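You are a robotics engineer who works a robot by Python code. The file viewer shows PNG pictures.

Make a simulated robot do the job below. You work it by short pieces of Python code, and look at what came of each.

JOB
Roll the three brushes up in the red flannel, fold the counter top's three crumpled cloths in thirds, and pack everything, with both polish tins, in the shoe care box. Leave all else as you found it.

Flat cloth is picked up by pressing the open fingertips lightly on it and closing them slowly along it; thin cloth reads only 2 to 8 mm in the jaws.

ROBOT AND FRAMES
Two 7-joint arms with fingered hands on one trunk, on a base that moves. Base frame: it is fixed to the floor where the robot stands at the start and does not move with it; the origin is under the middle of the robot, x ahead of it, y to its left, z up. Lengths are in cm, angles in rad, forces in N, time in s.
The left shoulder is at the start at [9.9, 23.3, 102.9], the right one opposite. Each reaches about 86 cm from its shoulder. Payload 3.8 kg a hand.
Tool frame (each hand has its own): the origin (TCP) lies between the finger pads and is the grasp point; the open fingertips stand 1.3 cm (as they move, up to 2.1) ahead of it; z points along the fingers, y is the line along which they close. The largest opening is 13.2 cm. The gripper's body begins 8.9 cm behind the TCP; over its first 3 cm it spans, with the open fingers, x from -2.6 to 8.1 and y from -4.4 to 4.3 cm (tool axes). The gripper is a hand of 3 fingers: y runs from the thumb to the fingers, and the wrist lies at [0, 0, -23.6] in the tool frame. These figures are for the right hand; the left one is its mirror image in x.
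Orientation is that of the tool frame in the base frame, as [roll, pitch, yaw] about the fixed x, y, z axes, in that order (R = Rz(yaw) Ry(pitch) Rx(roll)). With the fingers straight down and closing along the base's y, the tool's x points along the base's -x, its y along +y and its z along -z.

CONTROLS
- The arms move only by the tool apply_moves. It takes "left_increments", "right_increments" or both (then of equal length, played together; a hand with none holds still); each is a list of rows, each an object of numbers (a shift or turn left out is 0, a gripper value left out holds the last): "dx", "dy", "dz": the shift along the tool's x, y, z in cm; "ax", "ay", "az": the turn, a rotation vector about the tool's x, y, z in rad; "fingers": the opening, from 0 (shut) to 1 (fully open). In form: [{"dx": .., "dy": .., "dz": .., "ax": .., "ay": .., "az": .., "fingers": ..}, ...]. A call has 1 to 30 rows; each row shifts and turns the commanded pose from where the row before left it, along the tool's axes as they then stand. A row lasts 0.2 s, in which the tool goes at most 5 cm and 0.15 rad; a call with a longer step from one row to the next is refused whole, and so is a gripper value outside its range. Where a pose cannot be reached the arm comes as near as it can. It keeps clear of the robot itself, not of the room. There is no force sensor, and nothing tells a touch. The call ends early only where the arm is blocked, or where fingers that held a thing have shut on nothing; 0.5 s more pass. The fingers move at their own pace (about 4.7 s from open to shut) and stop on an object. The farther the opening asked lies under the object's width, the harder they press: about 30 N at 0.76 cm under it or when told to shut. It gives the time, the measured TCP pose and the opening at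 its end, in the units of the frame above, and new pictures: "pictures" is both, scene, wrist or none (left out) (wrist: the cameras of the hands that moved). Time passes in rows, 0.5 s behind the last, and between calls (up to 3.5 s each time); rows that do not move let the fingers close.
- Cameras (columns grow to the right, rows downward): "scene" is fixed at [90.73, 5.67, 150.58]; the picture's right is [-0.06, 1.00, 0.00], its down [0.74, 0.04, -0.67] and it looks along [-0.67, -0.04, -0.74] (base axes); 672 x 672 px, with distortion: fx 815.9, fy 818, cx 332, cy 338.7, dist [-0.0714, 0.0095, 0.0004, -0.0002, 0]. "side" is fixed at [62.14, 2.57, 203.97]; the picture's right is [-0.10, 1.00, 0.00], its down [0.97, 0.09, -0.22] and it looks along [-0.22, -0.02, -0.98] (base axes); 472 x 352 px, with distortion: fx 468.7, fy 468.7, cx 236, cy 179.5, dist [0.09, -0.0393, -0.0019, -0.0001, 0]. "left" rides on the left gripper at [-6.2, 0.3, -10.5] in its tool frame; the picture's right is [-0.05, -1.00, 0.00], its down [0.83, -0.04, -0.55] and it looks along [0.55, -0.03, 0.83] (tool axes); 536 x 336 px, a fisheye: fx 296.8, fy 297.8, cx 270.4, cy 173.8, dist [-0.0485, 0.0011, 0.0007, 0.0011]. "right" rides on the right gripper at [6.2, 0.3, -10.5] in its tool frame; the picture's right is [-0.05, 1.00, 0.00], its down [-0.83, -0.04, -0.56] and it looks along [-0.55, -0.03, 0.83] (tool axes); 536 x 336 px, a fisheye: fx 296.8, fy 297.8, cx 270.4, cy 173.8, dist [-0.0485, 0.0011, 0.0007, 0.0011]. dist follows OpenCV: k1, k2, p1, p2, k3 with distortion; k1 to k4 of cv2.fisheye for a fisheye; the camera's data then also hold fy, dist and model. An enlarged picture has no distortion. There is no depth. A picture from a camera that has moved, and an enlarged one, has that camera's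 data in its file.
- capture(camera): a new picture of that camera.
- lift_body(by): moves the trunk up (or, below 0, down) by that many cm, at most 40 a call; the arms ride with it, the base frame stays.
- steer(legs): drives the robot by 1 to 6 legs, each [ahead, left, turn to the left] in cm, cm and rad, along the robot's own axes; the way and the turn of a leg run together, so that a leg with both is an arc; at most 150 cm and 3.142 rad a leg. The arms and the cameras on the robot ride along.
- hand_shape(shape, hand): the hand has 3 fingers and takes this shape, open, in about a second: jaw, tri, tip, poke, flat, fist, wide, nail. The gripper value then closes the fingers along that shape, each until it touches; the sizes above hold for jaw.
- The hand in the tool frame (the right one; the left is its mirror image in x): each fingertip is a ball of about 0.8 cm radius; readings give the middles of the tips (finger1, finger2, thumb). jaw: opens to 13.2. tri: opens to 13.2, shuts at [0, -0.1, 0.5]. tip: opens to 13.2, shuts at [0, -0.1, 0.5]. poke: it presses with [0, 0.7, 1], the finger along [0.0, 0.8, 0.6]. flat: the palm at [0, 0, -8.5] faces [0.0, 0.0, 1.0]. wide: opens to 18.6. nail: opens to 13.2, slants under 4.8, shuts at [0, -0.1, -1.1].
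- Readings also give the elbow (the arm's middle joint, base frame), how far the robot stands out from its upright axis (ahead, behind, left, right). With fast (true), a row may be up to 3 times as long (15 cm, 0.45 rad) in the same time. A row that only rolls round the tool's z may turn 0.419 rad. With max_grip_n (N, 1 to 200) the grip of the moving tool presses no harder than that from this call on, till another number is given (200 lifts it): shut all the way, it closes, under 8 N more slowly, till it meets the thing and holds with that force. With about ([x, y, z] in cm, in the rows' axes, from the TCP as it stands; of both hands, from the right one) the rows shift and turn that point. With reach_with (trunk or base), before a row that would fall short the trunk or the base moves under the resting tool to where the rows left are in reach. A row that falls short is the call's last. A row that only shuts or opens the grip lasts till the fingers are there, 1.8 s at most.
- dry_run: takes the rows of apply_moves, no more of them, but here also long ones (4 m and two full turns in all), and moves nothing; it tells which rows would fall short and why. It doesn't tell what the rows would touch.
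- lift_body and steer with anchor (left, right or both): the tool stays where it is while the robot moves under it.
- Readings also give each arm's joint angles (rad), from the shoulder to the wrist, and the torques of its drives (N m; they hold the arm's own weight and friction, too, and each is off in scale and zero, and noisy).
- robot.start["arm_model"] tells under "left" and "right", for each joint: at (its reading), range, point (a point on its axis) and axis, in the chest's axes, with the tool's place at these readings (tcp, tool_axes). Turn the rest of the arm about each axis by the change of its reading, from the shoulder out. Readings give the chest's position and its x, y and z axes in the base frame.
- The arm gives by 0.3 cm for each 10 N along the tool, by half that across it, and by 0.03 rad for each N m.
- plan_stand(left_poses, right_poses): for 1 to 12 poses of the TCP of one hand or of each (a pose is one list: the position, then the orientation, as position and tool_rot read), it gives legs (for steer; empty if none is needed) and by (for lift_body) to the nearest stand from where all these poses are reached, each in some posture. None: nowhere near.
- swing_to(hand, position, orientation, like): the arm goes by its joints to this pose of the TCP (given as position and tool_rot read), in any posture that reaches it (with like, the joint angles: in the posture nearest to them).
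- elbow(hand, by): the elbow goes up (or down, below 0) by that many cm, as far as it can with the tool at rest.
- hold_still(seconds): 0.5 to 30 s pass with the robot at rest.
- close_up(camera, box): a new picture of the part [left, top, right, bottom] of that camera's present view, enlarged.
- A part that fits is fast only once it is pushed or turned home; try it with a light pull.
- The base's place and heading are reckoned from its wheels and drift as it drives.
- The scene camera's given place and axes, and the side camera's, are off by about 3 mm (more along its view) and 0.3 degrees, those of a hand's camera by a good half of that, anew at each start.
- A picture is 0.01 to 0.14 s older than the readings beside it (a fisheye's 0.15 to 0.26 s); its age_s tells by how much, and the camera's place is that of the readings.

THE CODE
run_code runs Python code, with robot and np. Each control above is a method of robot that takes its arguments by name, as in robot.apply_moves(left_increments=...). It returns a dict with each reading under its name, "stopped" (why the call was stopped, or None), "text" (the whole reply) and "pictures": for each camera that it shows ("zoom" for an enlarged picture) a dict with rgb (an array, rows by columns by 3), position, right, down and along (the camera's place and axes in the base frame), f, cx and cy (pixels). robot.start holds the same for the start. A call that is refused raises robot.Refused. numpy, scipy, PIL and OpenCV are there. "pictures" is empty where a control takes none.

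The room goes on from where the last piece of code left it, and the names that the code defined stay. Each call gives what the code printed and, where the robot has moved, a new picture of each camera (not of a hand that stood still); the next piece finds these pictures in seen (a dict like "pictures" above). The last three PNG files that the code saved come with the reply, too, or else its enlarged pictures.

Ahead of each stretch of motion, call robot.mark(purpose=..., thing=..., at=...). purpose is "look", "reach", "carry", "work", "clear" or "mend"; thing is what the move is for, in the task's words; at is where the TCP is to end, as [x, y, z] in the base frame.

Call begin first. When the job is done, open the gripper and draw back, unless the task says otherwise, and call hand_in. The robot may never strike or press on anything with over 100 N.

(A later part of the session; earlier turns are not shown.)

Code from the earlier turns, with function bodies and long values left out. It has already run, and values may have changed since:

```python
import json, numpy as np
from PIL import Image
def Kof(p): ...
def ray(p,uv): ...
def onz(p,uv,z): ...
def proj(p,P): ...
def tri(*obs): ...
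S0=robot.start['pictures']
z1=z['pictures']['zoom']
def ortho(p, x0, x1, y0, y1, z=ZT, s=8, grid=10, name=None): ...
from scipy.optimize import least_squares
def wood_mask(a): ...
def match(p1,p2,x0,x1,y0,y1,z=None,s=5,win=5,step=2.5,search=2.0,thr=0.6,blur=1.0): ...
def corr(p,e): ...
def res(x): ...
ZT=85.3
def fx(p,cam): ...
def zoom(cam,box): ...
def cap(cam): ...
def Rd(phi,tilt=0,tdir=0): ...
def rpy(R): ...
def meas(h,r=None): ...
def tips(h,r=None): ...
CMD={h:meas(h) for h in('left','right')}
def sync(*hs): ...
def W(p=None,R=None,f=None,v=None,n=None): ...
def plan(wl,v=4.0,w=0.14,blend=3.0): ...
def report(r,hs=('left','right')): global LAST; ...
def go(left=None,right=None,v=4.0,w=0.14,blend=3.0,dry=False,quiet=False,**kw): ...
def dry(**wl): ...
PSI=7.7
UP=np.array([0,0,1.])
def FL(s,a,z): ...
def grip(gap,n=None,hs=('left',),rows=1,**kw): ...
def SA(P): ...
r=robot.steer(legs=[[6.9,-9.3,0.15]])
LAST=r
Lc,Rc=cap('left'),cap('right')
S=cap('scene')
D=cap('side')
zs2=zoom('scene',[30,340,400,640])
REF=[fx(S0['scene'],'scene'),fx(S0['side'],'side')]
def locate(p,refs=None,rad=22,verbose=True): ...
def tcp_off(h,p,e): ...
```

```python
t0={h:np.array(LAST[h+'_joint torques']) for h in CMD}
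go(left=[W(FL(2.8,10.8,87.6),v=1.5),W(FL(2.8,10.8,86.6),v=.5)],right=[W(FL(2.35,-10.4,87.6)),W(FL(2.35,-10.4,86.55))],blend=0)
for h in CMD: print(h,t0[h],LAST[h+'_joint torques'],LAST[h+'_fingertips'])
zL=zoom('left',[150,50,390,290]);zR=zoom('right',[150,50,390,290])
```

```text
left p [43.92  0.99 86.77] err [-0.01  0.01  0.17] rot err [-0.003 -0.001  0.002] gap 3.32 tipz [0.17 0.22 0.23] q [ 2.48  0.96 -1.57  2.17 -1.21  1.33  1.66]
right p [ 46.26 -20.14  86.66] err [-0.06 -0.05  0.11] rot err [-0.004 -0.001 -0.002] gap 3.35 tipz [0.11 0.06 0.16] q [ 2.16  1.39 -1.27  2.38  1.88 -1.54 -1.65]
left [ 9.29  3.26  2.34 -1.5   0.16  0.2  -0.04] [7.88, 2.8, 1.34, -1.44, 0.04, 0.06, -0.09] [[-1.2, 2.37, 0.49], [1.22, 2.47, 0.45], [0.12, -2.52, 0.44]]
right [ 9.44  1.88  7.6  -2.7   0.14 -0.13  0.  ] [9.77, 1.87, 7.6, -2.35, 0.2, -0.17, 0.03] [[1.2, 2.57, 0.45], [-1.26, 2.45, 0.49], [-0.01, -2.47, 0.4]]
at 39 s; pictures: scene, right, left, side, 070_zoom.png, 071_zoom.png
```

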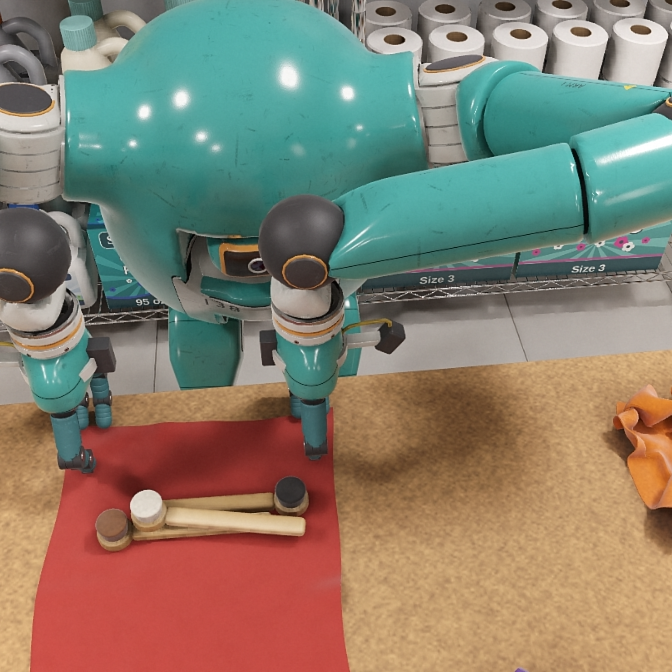

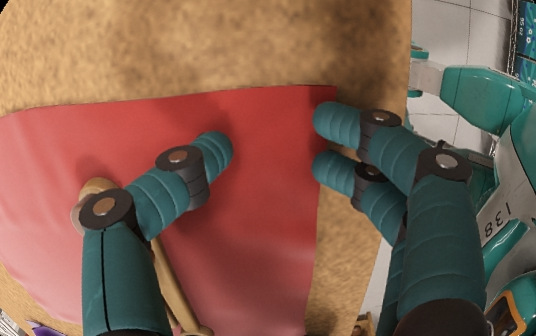

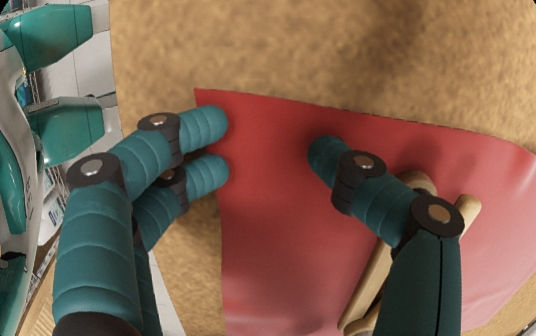

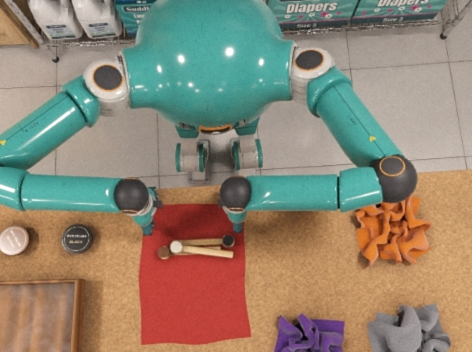

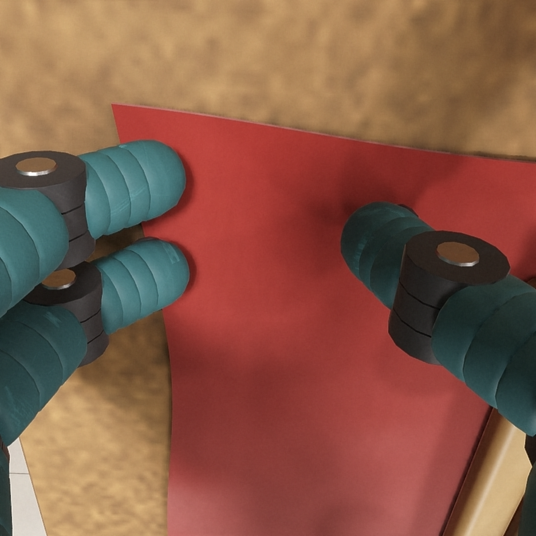

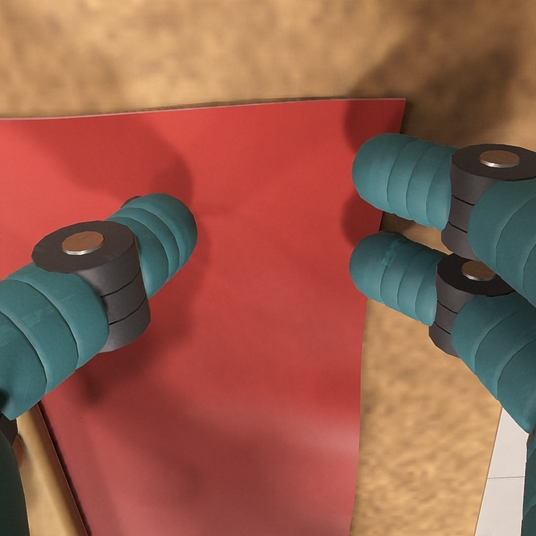

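```python
L2,R2=cap('left'),cap('right')
print(tri((Rc,(330,62)),(zR,(405,98))),tri((Lc,(211,70)),(zL,(111,104))))
def planez(p1,p2,rad=15):
    c=onz(p2,(270,120),ZT);mm=match(p1,p2,c[0]-rad,c[0]+rad,c[1]-rad,c[1]+rad,s=10,win=2.5,step=1,search=1.0,thr=0.6,blur=1.5)
    if not mm: return None
    X=np.array([tri((p1,q[0]),(p2,q[1]))[0] for q in mm]);return len(mm),np.median(X[:,2]),X[:,2].std()
print(planez(Rc,R2),planez(Lc,L2))
```

```text
(array([ 43.72, -23.14,  85.53]), [0.03, 0.03]) (array([40.23,  2.77, 85.18]), [0.02, 0.02])
(23, np.float64(84.27), np.float64(0.38057413596809736)) (49, np.float64(85.96), np.float64(0.8113739048640751))
at 39 s; pictures: none, as the robot has not moved
```

```python
go(right=[W(FL(2.55,-10.4,86.25),v=.3)],blend=0)
print(LAST['right_joint torques'],LAST['right_fingertips'])
zR=zoom('right',[150,50,390,290])
```

```text
right p [ 46.39 -20.11  86.62] err [-0.13 -0.05  0.37] rot err [-0.005  0.005 -0.002] gap 3.44 tipz [ 0.04 -0.03  0.11] q [ 2.16  1.39 -1.27  2.38  1.88 -1.54 -1.65]
[7.91, 1.53, 5.88, -2.49, -0.7, 0.08, 0.04] [[1.23, 2.57, 0.5], [-1.17, 2.61, 0.56], [-0.01, -2.47, 0.4]]
at 40 s; pictures: scene, side, 076_zoom.png
```

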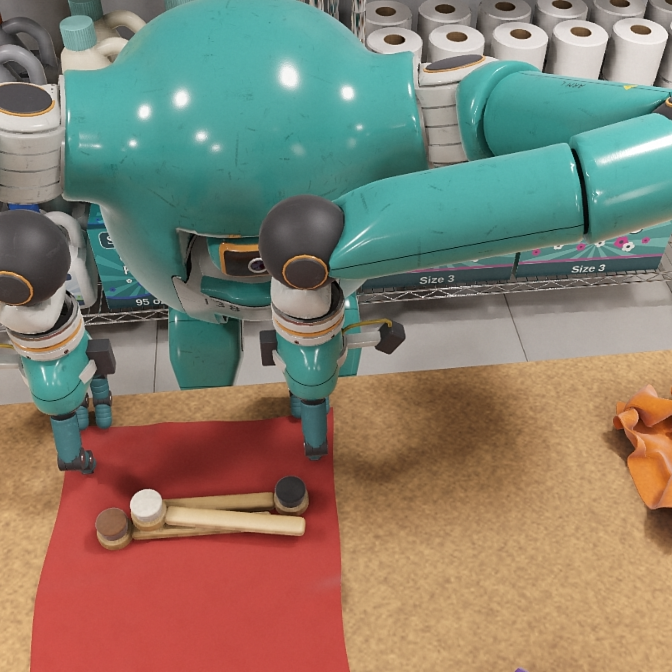

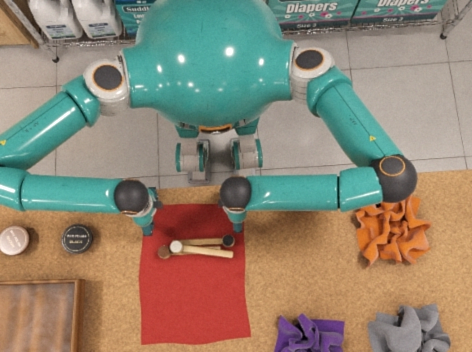

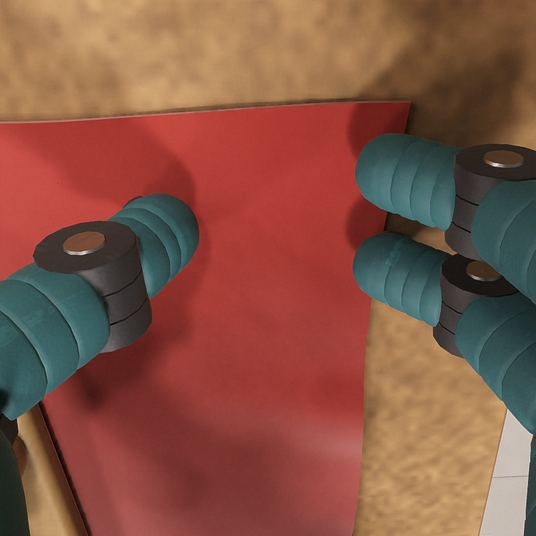

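```python
def pinch(hs,g0,dz={},n=20,step=0.45):
    gs=list(np.arange(g0-step,1.25,-step))+[0,0,0,0];a={}
    for h in hs:
        rows=[{'fingers':float(g/13.2)} for g in gs]
        if h in dz:
            d=CMD[h][1].T@(dz[h]*UP);rows[0].update(dx=float(d[0]),dy=float(d[1]),dz=float(d[2]));CMD[h]=(CMD[h][0]+dz[h]*UP,CMD[h][1])
        a[h+'_increments']=rows
    r=robot.apply_moves(max_grip_n=n,**a);report(r,hs);return r
BOTH=('left','right')
pinch(BOTH,3.3,{'right':0.17})
zL=zoom('left',[150,50,390,290]);zR=zoom('right',[150,50,390,290])
```

```text
left p [43.93  0.97 86.72] err [ 0.   -0.01  0.12] rot err [-0.003 -0.002  0.002] gap 0.0 tipz [0.25 0.18 0.29] q [ 2.48  0.96 -1.58  2.17 -1.22  1.33  1.66]
right p [ 46.46 -20.09  86.56] err [-0.06 -0.03  0.14] rot err [-0.003 -0.001 -0.002] gap 0.03 tipz [0.13 0.22 0.41] q [ 2.16  1.39 -1.28  2.38  1.87 -1.54 -1.65]
at 43 s; pictures: scene, right, left, side, 079_zoom.png, 080_zoom.png
```

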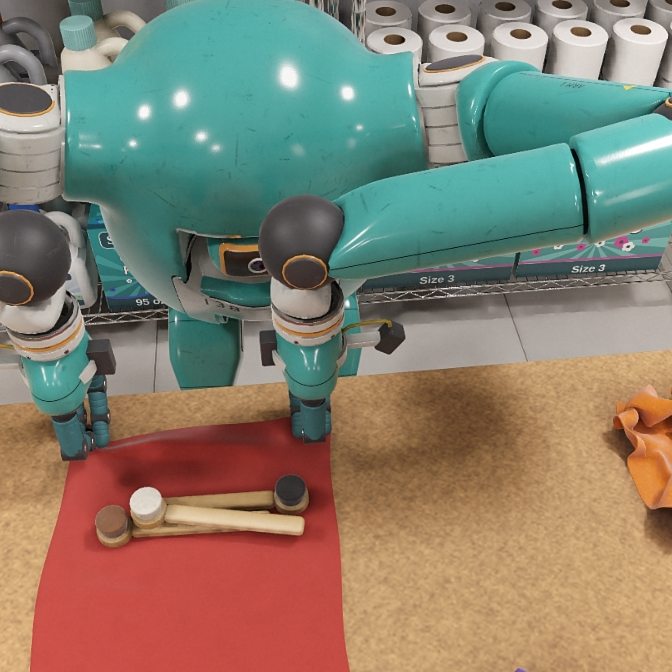

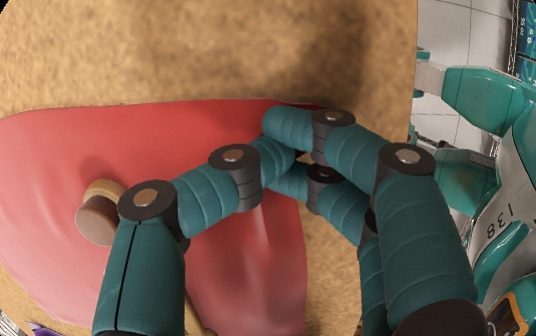

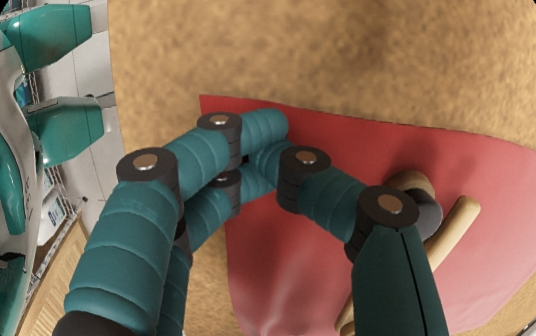

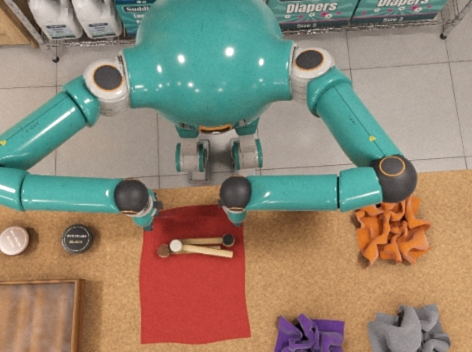

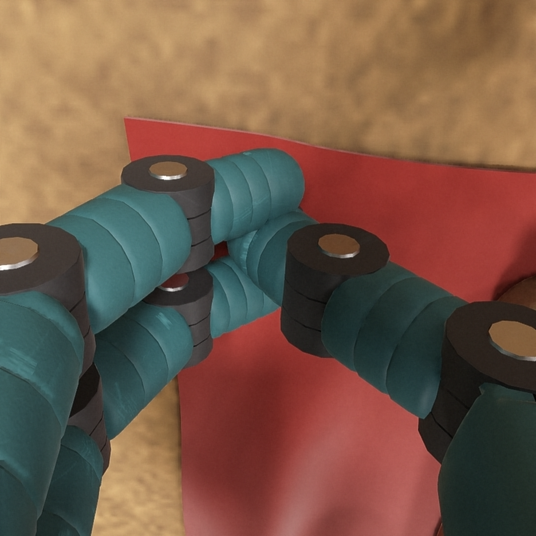

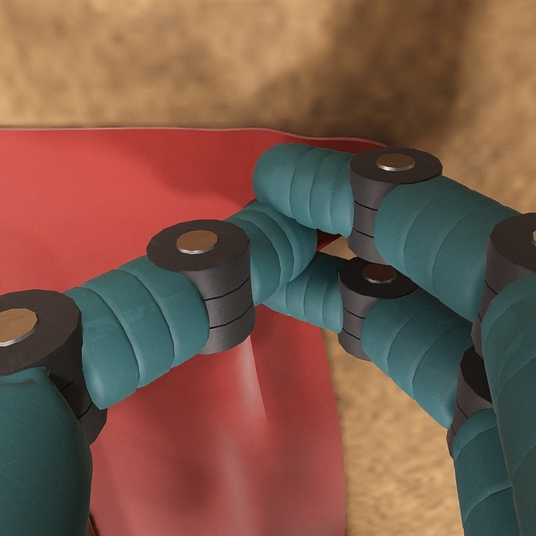

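```python
for h in CMD: print(h,LAST[h+'_fingertips'],LAST[h+'_joint torques'])
a=zoom('scene',[40,380,170,510]);b=zoom('scene',[230,360,360,490]);c=zoom('right',[220,80,360,220])
print(LAST['text'][:600])
```

```text
left [[-1.26, -0.04, 0.37], [1.2, 0.01, 0.44], [-0.01, -0.11, 0.33]] [8.37, 2.92, 2.41, -0.76, -0.01, 0.12, -0.06]
right [[1.21, 0.41, 0.33], [-1.18, 0.22, 0.24], [-0.01, -0.04, 0.05]] [8.81, 2.34, 7.14, -1.92, -0.02, 0.04, 0.08]
clock: 43.2
left_position: [43.93, 0.97, 86.72]
left_tool_rot: [-3.14, -0.003, -1.429]
left_finger_gap: 0.0
left_shape: jaw
left_fingertips: [[-1.26, -0.04, 0.37], [1.2, 0.01, 0.44], [-0.01, -0.11, 0.33]]
left_joint angles: [2.484, 0.965, -1.576, 2.173, -1.216, 1.33, 1.665]
left_joint torques: [8.37, 2.92, 2.41, -0.76, -0.01, 0.12, -0.06]
left_elbow: [39.68, 30.1, 116.29]
right_position: [46.46, -20.09, 86.56]
right_tool_rot: [3.142, -0.003, -1.433]
right_finger_gap: 0.03
right_shape: jaw
right_fingertips: [[1.21, 0.41, 0.33], [-1.18, 0.22, 0.24], [-0.01, -0.04, 0.05]]
right_joint angles: [2.1
at 43 s; pictures: 082_zoom.png, 083_zoom.png, 084_zoom.png
```

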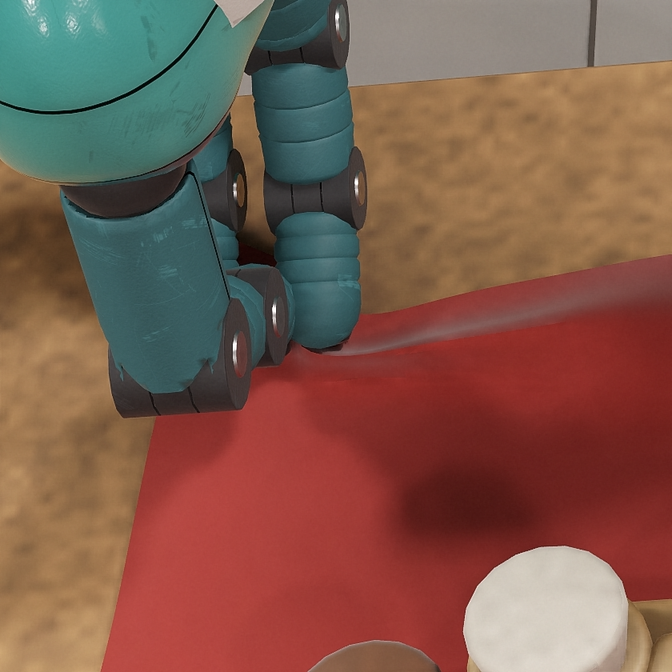

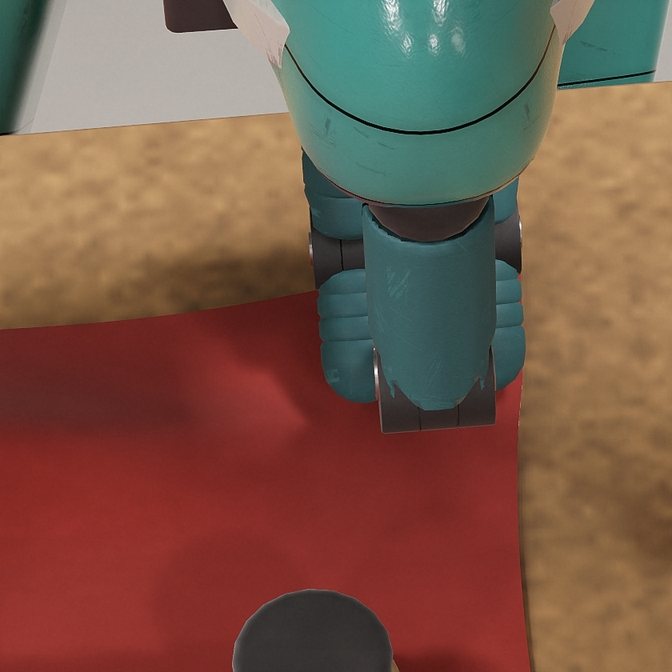

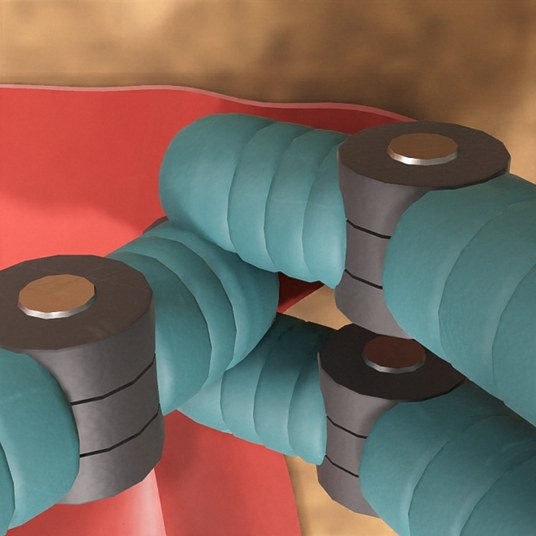

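```python
robot.mark(purpose='work',thing='red flannel, near edge',at=list(FL(3,10.8,88.8)))
go(left=[W(FL(3.0,10.8,88.8),v=1)],right=[W(FL(2.8,-10.4,88.6))])
zs2=zoom('scene',[30,340,400,640]);zL=zoom('left',[150,50,390,290]);zR=zoom('right',[150,50,390,290])
for h in CMD: print(h,LAST[h+'_fingertips'])
```

```text
left p [44.17  0.99 88.75] err [ 0.04 -0.01 -0.05] rot err [-0.003  0.     0.003] gap 0.0 tipz [2.17 2.11 2.29] q [ 2.51  0.98 -1.55  2.15 -1.17  1.37  1.64]
right p [ 46.73 -20.05  88.7 ] err [-0.04 -0.02  0.1 ] rot err [-0.005 -0.001 -0.002] gap 0.0 tipz [2.28 2.43 2.69] q [ 2.2   1.39 -1.24  2.35  1.93 -1.58 -1.67]
left [[-1.1, 0.29, 0.48], [1.22, 0.29, 0.54], [0.01, -0.35, 0.36]]
right [[1.21, 0.41, 0.33], [-1.23, 0.09, 0.16], [-0.02, 0.13, -0.09]]
at 45 s; pictures: scene, right, left, side, 086_zoom.png, 087_zoom.png, 088_zoom.png
```

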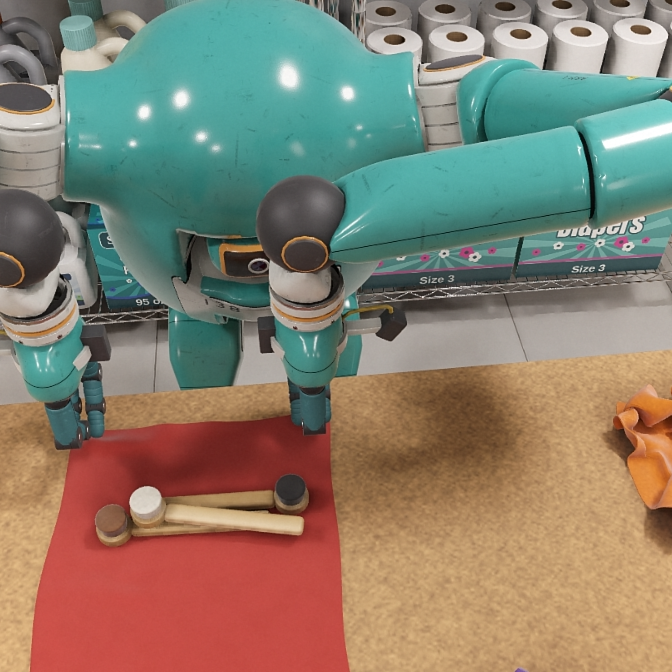

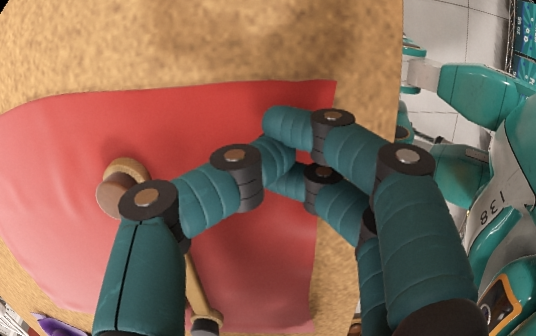

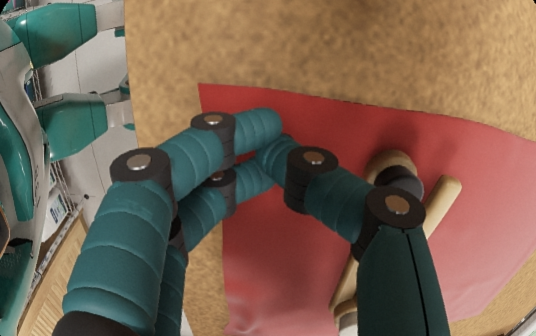

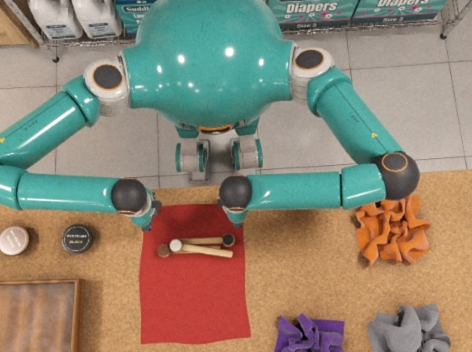

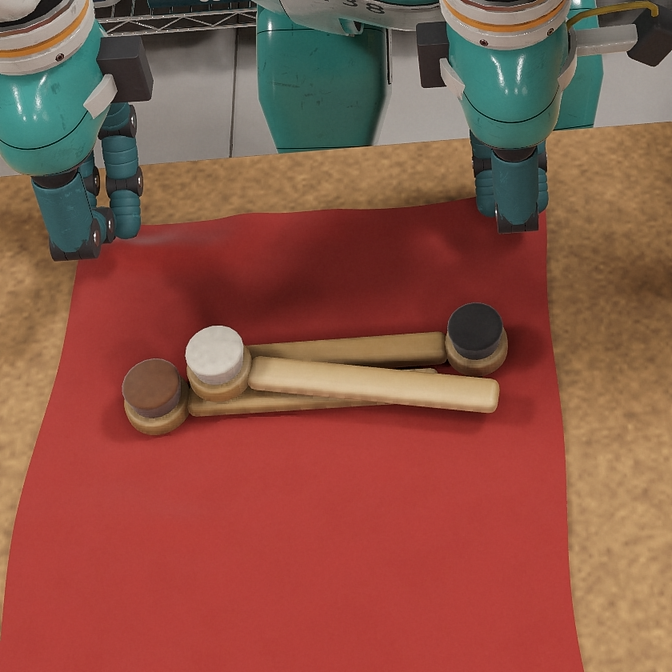

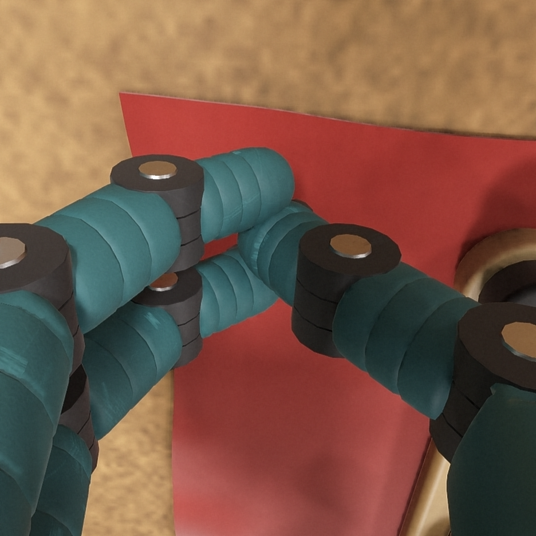

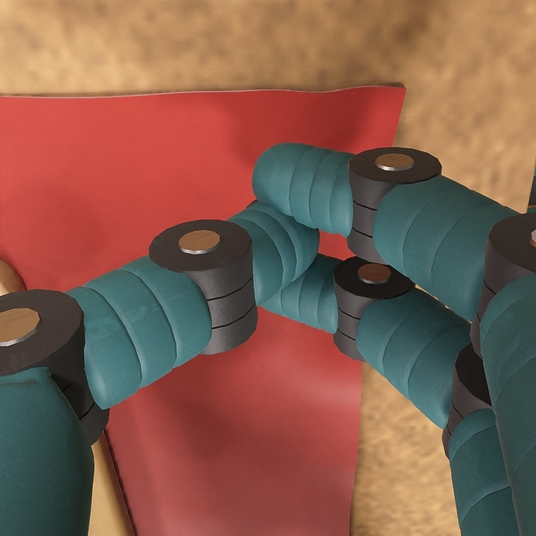

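```python
S=cap('scene');uv=proj(S,tips('right'));print(uv)
a=zoom('scene',[45,385,125,465])
b=zoom('left',[225,95,315,185])
Image.fromarray(z1['rgb'][0:150,250:420]).resize((850,750),Image.LANCZOS).save('a.png')
Image.fromarray(a['rgb']).save('b.png');Image.fromarray(b['rgb']).save('c.png')
```

```text
[[ 74.03866754 427.46403951]
 [ 99.00335966 427.57649112]
 [ 85.67967406 426.43061055]]
at 45 s; pictures: a.png, b.png, c.png
```

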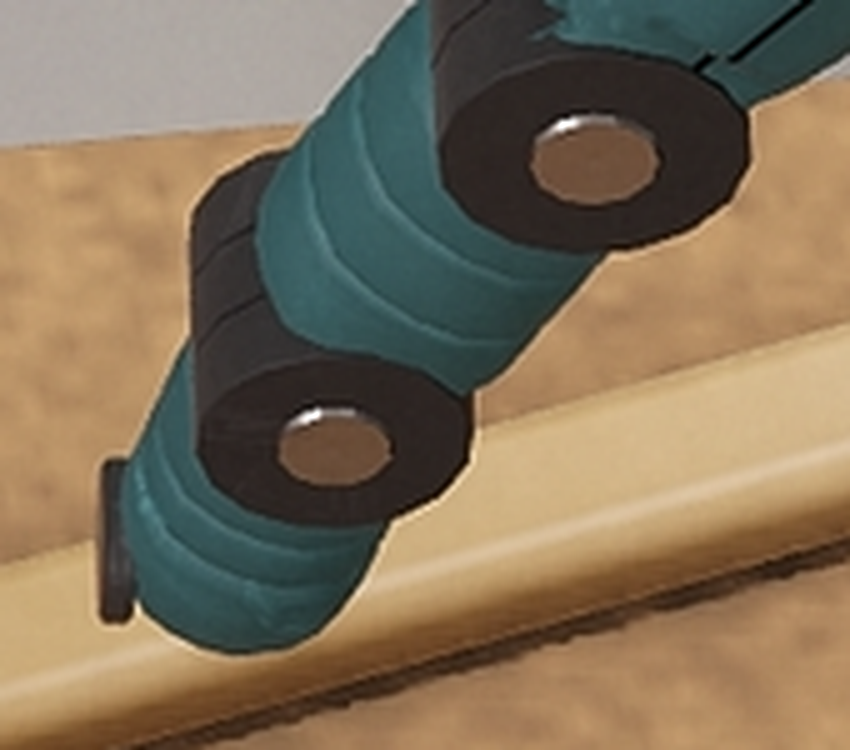

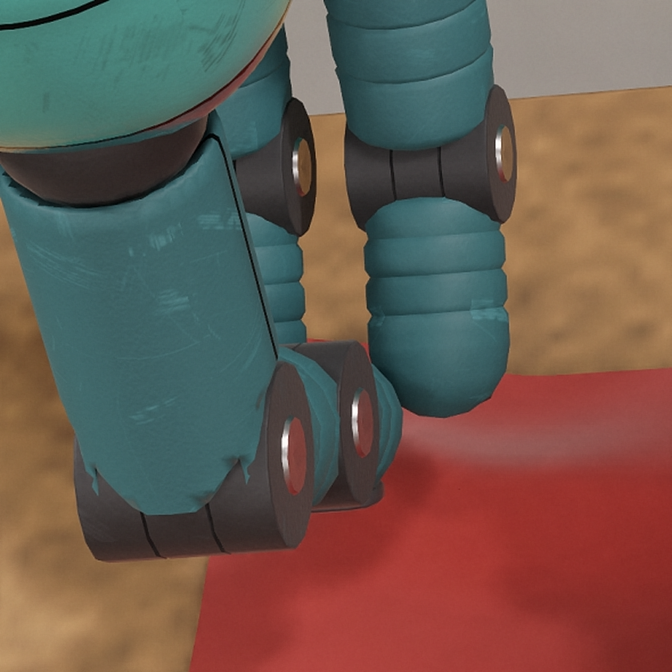

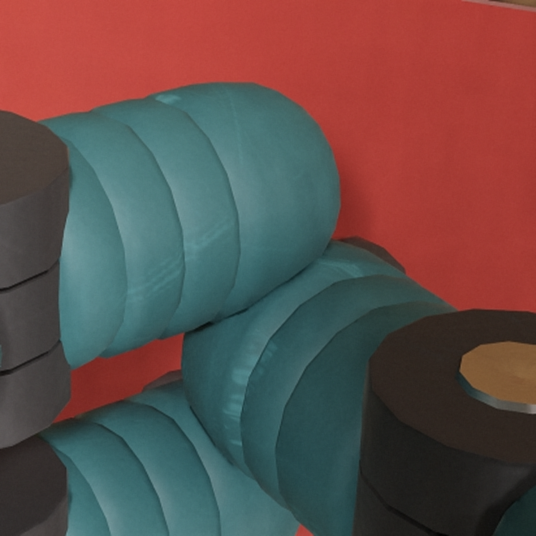

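```python
Lc,Rc=cap('left'),cap('right')
print('L corner',SA(onz(zL,(120,93),85.5)),'edge',SA(onz(zL,(131,160),85.5)),SA(onz(zL,(173,400),85.5)),'side',SA(onz(zL,(400,128),85.5)),'black rim',SA(onz(zL,(457,268),86.3)),SA(onz(zL,(510,229),86.3)))
print('R corner',SA(onz(zR,(405,87),85.5)),'edge',SA(onz(zR,(394,145),85.5)),SA(onz(zR,(360,380),85.5)),'side',SA(onz(zR,(120,96),85.5)))
print('heads',SA(onz(zs2,(153,385),87.9)),SA(onz(zs2,(215,350),88.9)),SA(onz(zs2,(475,328),87.9)),SA(onz(zs2,(497,390),87.5)))
```

```text
L corner [-0.55 12.78 85.5 ] edge [-0.41 11.1  85.5 ] [ 0.39  2.6  85.5 ] side [ 6.22 12.35 85.5 ] black rim [ 8.27  8.91 86.3 ] [ 9.33 10.17 86.3 ]
R corner [ -0.64 -12.7   85.5 ] edge [ -0.48 -11.28  85.5 ] [ 4.00e-02 -3.34e+00  8.55e+01] side [  6.11 -12.81  85.5 ]
heads [12.25 -7.17 87.9 ] [11.14 -4.1  88.9 ] [10.28  8.61 87.9 ] [13.63  9.52 87.5 ]
at 45 s; pictures: none, as the robot has not moved
```

```python
robot.mark(purpose='mend',thing='red flannel, near edge (second pinch, wider)',at=list(FL(3.3,10.8,86.5)))
go(left=[W(FL(3.3,10.8,88.6),f=5.3,n=7),W(FL(3.3,10.8,86.5),v=.7)],right=[W(FL(3.3,-10.6,88.5),f=5.3),W(FL(3.3,-10.6,86.36))],blend=0)
def slide(hs,g0,g1,keep='thumb',step=0.35,dz=0,n=25,extra=0):
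    """close from g0 to g1; the hand shifts so that one side's tips stay where they are"""
    N=int(np.ceil((g0-g1)/step));gs=np.linspace(g0,g1,N+1);a={}
    for h in hs:
        k=keep[h] if isinstance(keep,dict) else keep
        sg={'thumb':-1,'fingers':1,None:0}[k];p,R=CMD[h];rows=[]
        for i in range(N):
            d=np.array([0,sg*(gs[i]-gs[i+1])/2,0])+R.T@(dz/N*UP);g=gs[i+1]
            rows.append(dict(dx=float(d[0]),dy=float(d[1]),dz=float(d[2]),fingers=float(g/13.2 if g>1.2 else 0)));p=p+R@d
        CMD[h]=(p,R);a[h+'_increments']=rows+[{}]*extra
    r=robot.apply_moves(max_grip_n=n,**a);report(r,hs);return r
slide(BOTH,5.3,2.2)
zs2=zoom('scene',[30,340,400,640]);zL=zoom('left',[150,50,390,290]);zR=zoom('right',[150,50,390,290])
for h in CMD: print(h,LAST[h+'_fingertips'])
```

```text
left p [44.46  1.06 86.75] err [0.04 0.02 0.25] rot err [-0.003 -0.002  0.003] gap 5.42 tipz [0.11 0.15 0.24] q [ 2.47  0.96 -1.57  2.15 -1.22  1.34  1.65]
right p [ 47.24 -20.19  86.65] err [-0.05 -0.03  0.29] rot err [-0.005 -0.001 -0.002] gap 5.27 tipz [0.03 0.06 0.09] q [ 2.14  1.39 -1.26  2.35  1.86 -1.55 -1.68]
STOPPED stopped in row 9 (right hand): the held thing left the tool; the commanded pose is now the measured one
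left p [46.03  1.31 86.72] err [0.07 0.05 0.22] rot err [-0.003 -0.002  0.001] gap 0.96 tipz [0.22 0.21 0.33] q [ 2.46  0.96 -1.57  2.1  -1.23  1.36  1.6 ]
right p [ 48.8  -19.94  86.73] err [-0.03  0.01  0.37] rot err [-0.003 -0.002 -0.002] gap 2.01 tipz [-0.04  0.11  0.11] q [ 2.13  1.37 -1.26  2.3   1.85 -1.56 -1.71]
left [[-1.19, 1.04, 0.39], [1.2, 1.01, 0.41], [0.0, -1.17, 0.29]]
right [[1.25, 1.92, 0.67], [-1.16, 1.92, 0.51], [0.04, -2.11, 0.52]]
at 52 s; pictures: scene, right, left, side, 097_zoom.png, 098_zoom.png, 099_zoom.png
```

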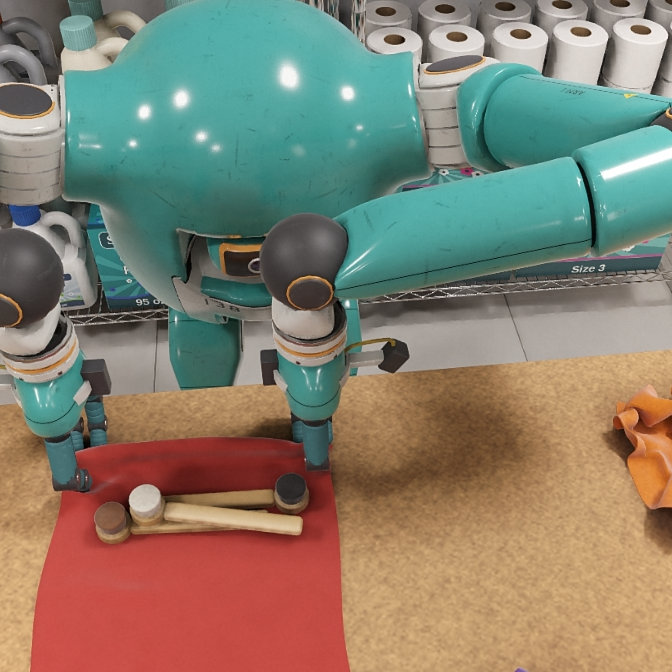

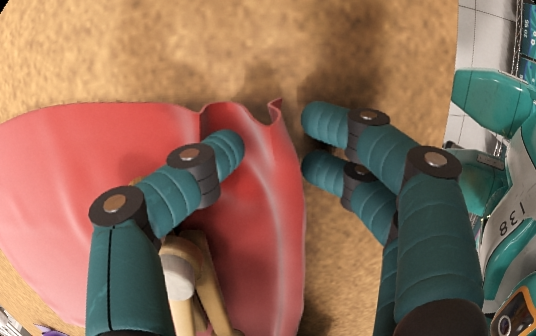

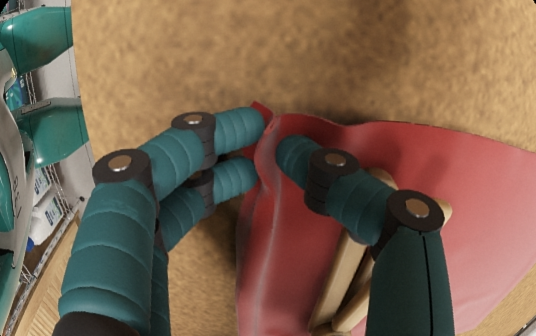

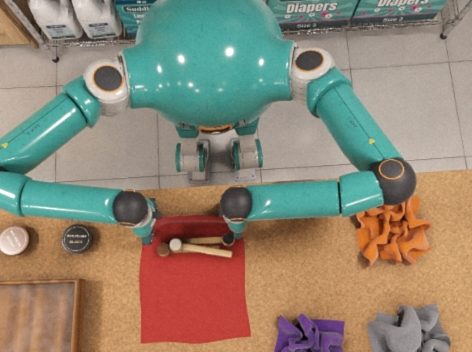

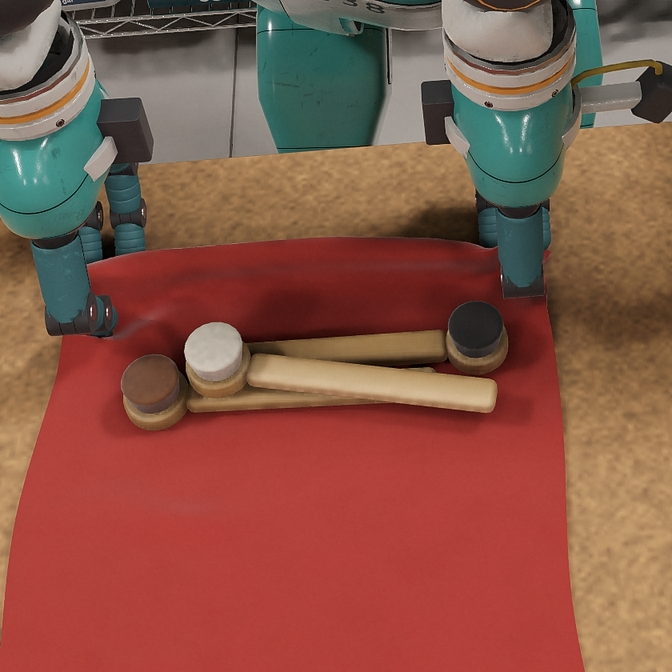

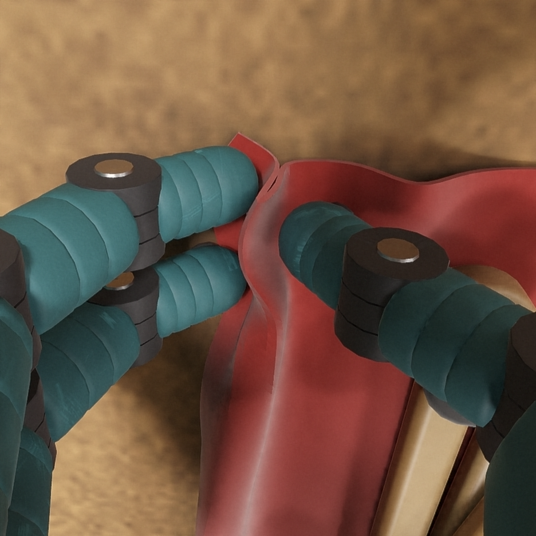

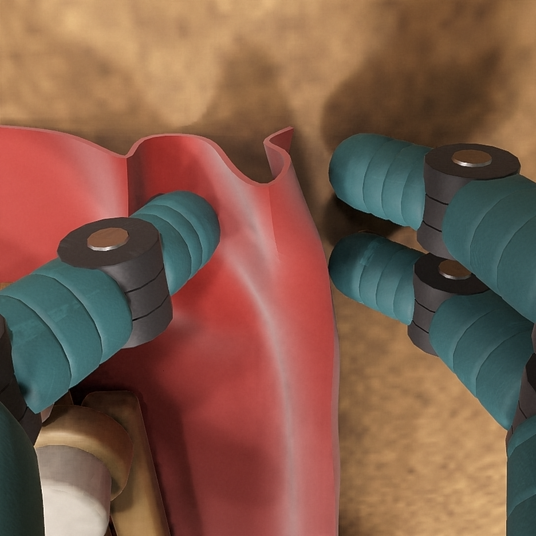

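```python
sync()
a={}
for h,sh in(('left',0.2),('right',0.6)):
    a[h+'_increments']=[dict(dy=-sh/2,dz=0.04,fingers=0),dict(dy=-sh/2,dz=0.04),{},{},{},{}]
    p,R=CMD[h];CMD[h]=(p+R@np.array([0,-sh,0.08]),R)
r=robot.apply_moves(max_grip_n=25,**a);report(r)
zL=zoom('left',[150,50,390,290]);zR=zoom('right',[150,50,390,290])
for h in CMD: print(h,LAST[h+'_fingertips'])
```

```text
left p [46.16  1.28 86.59] err [-0.07 -0.06 -0.05] rot err [-0.     0.001 -0.   ] gap 0.62 tipz [0.2  0.16 0.37] q [ 2.45  0.96 -1.57  2.1  -1.23  1.35  1.6 ]
right p [ 49.48 -19.78  86.63] err [ 0.09  0.08 -0.02] rot err [ 0.002 -0.004  0.   ] gap 0.0 tipz [0.   0.11 0.34] q [ 2.13  1.37 -1.26  2.28  1.84 -1.56 -1.73]
left [[-1.14, 0.58, 0.29], [1.14, 0.77, 0.33], [0.01, -0.56, 0.12]]
right [[1.21, 0.26, 0.53], [-1.2, 0.13, 0.42], [0.01, -0.93, 0.2]]
at 53 s; pictures: scene, right, left, side, 102_zoom.png, 103_zoom.png
```

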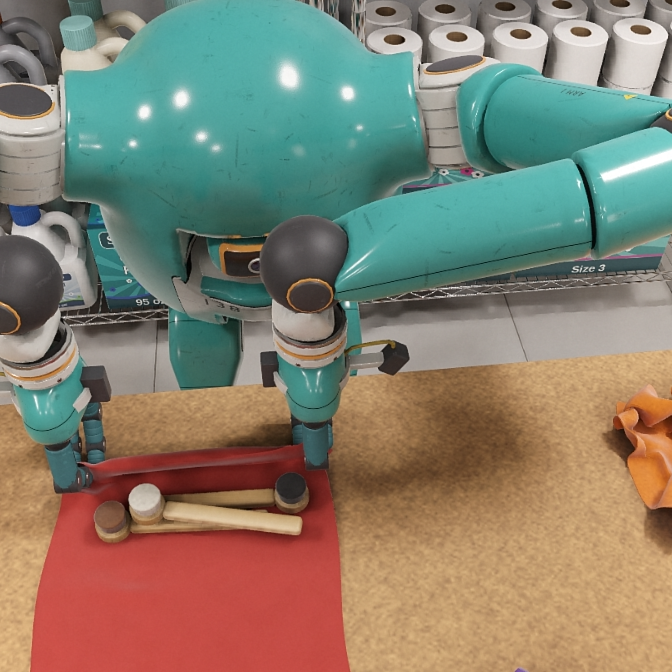

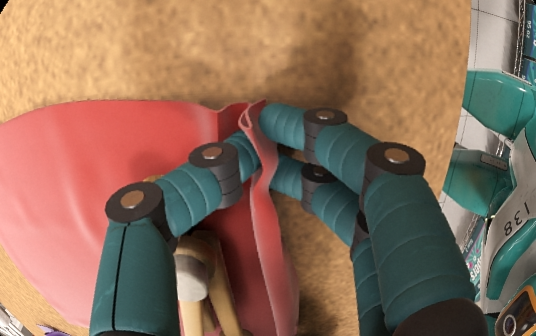

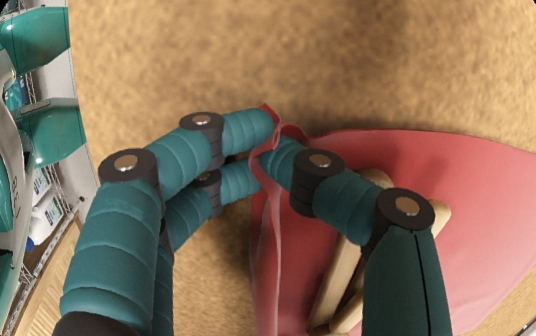

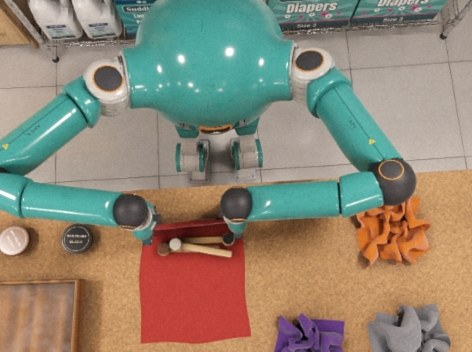

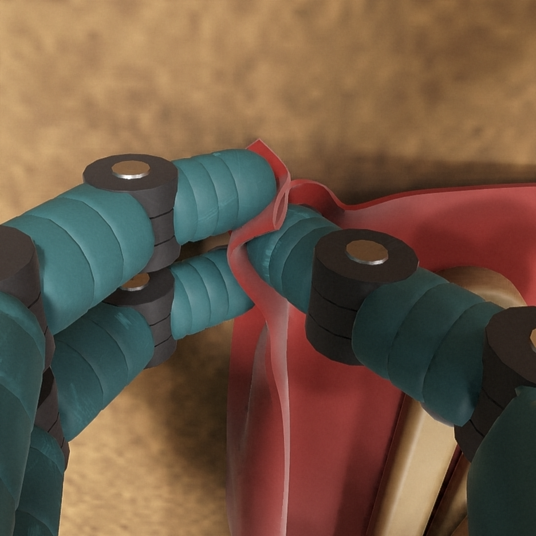

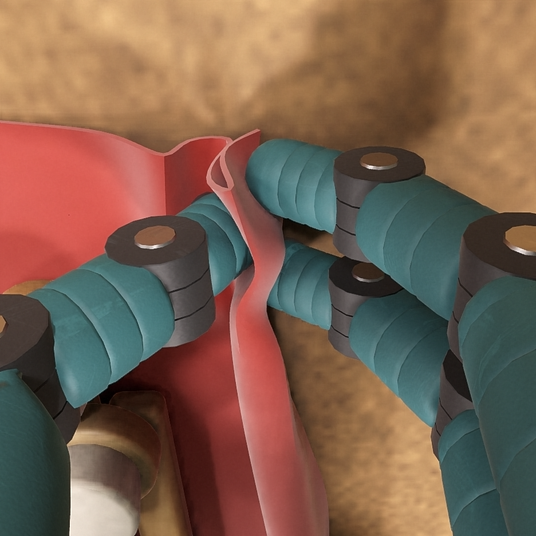

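```python
def TP(s,a,h,tilt,phi=188,tdir=PSI+180):
    R=Rd(phi,tilt,tdir);return W(FL(s,a,ZT+h)-0.4*R[:,2],R)
print(SA(meas('left')[0]),SA(meas('right')[0]))
Lw=[TP(5.3,10.9,2.5,10),TP(7.2,11.0,4.1,30),TP(9.8,11.1,4.5,50)]
Rw=[TP(5.7,-10.6,2.5,10),TP(7.7,-10.7,4.3,30),TP(10.4,-10.8,4.7,50)]
dry(left=Lw+[TP(12,11.1,4.5,60)],right=Rw+[TP(12,-10.8,4.5,60)])
```

```text
[ 5.05 10.8  86.59] [  5.52 -10.51  86.63]
left hand would fall short: row 4 (row 4: joint 6 at its end (1 is at the shoulder); short by 1.0 cm and 0.087 rad; no clear posture reaches the last pose from here; it does with the base 10.0 cm ahead and 0.0 to the left; it does with the tool turned by [0.035, -0.262, 0.0] rad about the base axes; with reach_with the robot looks for a place from which the rows are in reach)
right hand would fall short: row 4 (row 4: joint 5, 6 at its end (1 is at the shoulder); short by 0.7 cm and 0.07 rad; no clear posture reaches the last pose from here; it does with the base 10.0 cm ahead and 0.0 to the left; it does with the tool turned by [0.035, -0.262, 0.0] rad about the base axes; with reach_with the robot looks for a place from which the rows are in reach)
left fingertips at the last pose, as now bent (base frame): [[52.6, 3.6, 90.2], [52.8, 1.3, 90.4], [53.5, 2.6, 89.3]]
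right fingertips at the last pose, as now bent (base frame): [[55.9, -20.4, 89.8], [55.7, -18.0, 89.7], [56.5, -19.1, 88.8]]
at 53 s; pictures: scene, side
```

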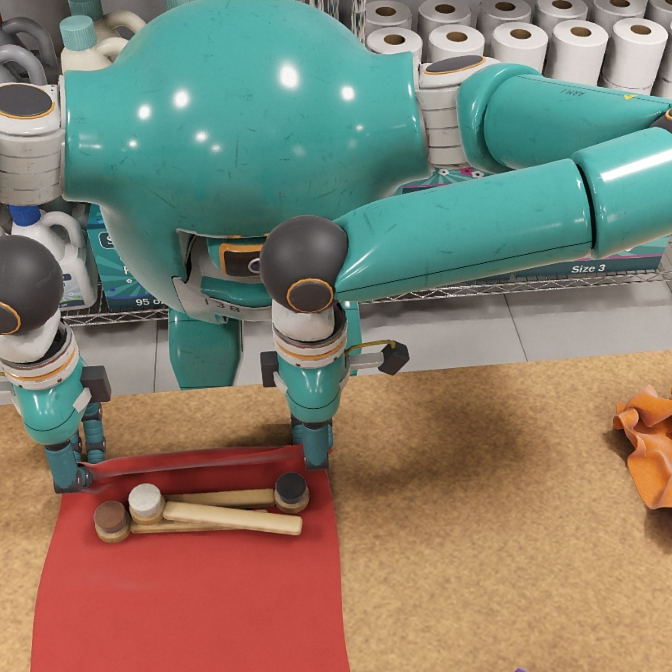

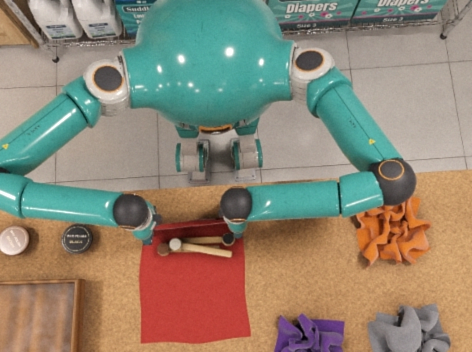

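```python
robot.mark(purpose='work',thing='red flannel: near edge over the brushes',at=list(FL(10.1,11.1,90)))
Lw[-1]=TP(9.8,11.1,4.5,47);Rw[-1]=TP(10.4,-10.8,4.7,47)
go(left=Lw,right=Rw,v=1.2,w=0.09,blend=1)
zL=zoom('left',[130,50,410,330]);zR=zoom('right',[130,50,410,330]);zs2=zoom('scene',[30,380,370,640])
```

```text
left p [51.07  2.11 89.92] err [-0.04 -0.14 -0.15] rot err [-0.007  0.004  0.004] gap 0.56 tipz [4.05 4.16 3.33] q [ 2.23  0.67 -1.53  1.13 -0.65  1.97  1.04]
right p [ 54.66 -19.3   90.1 ] err [ 0.02  0.07 -0.17] rot err [-0.002  0.009  0.005] gap 0.0 tipz [3.83 3.82 3.13] q [ 2.23  0.99 -1.64  1.31  2.46 -2.02 -2.28]
at 56 s; pictures: scene, right, left, side, 108_zoom.png, 109_zoom.png, 110_zoom.png
```

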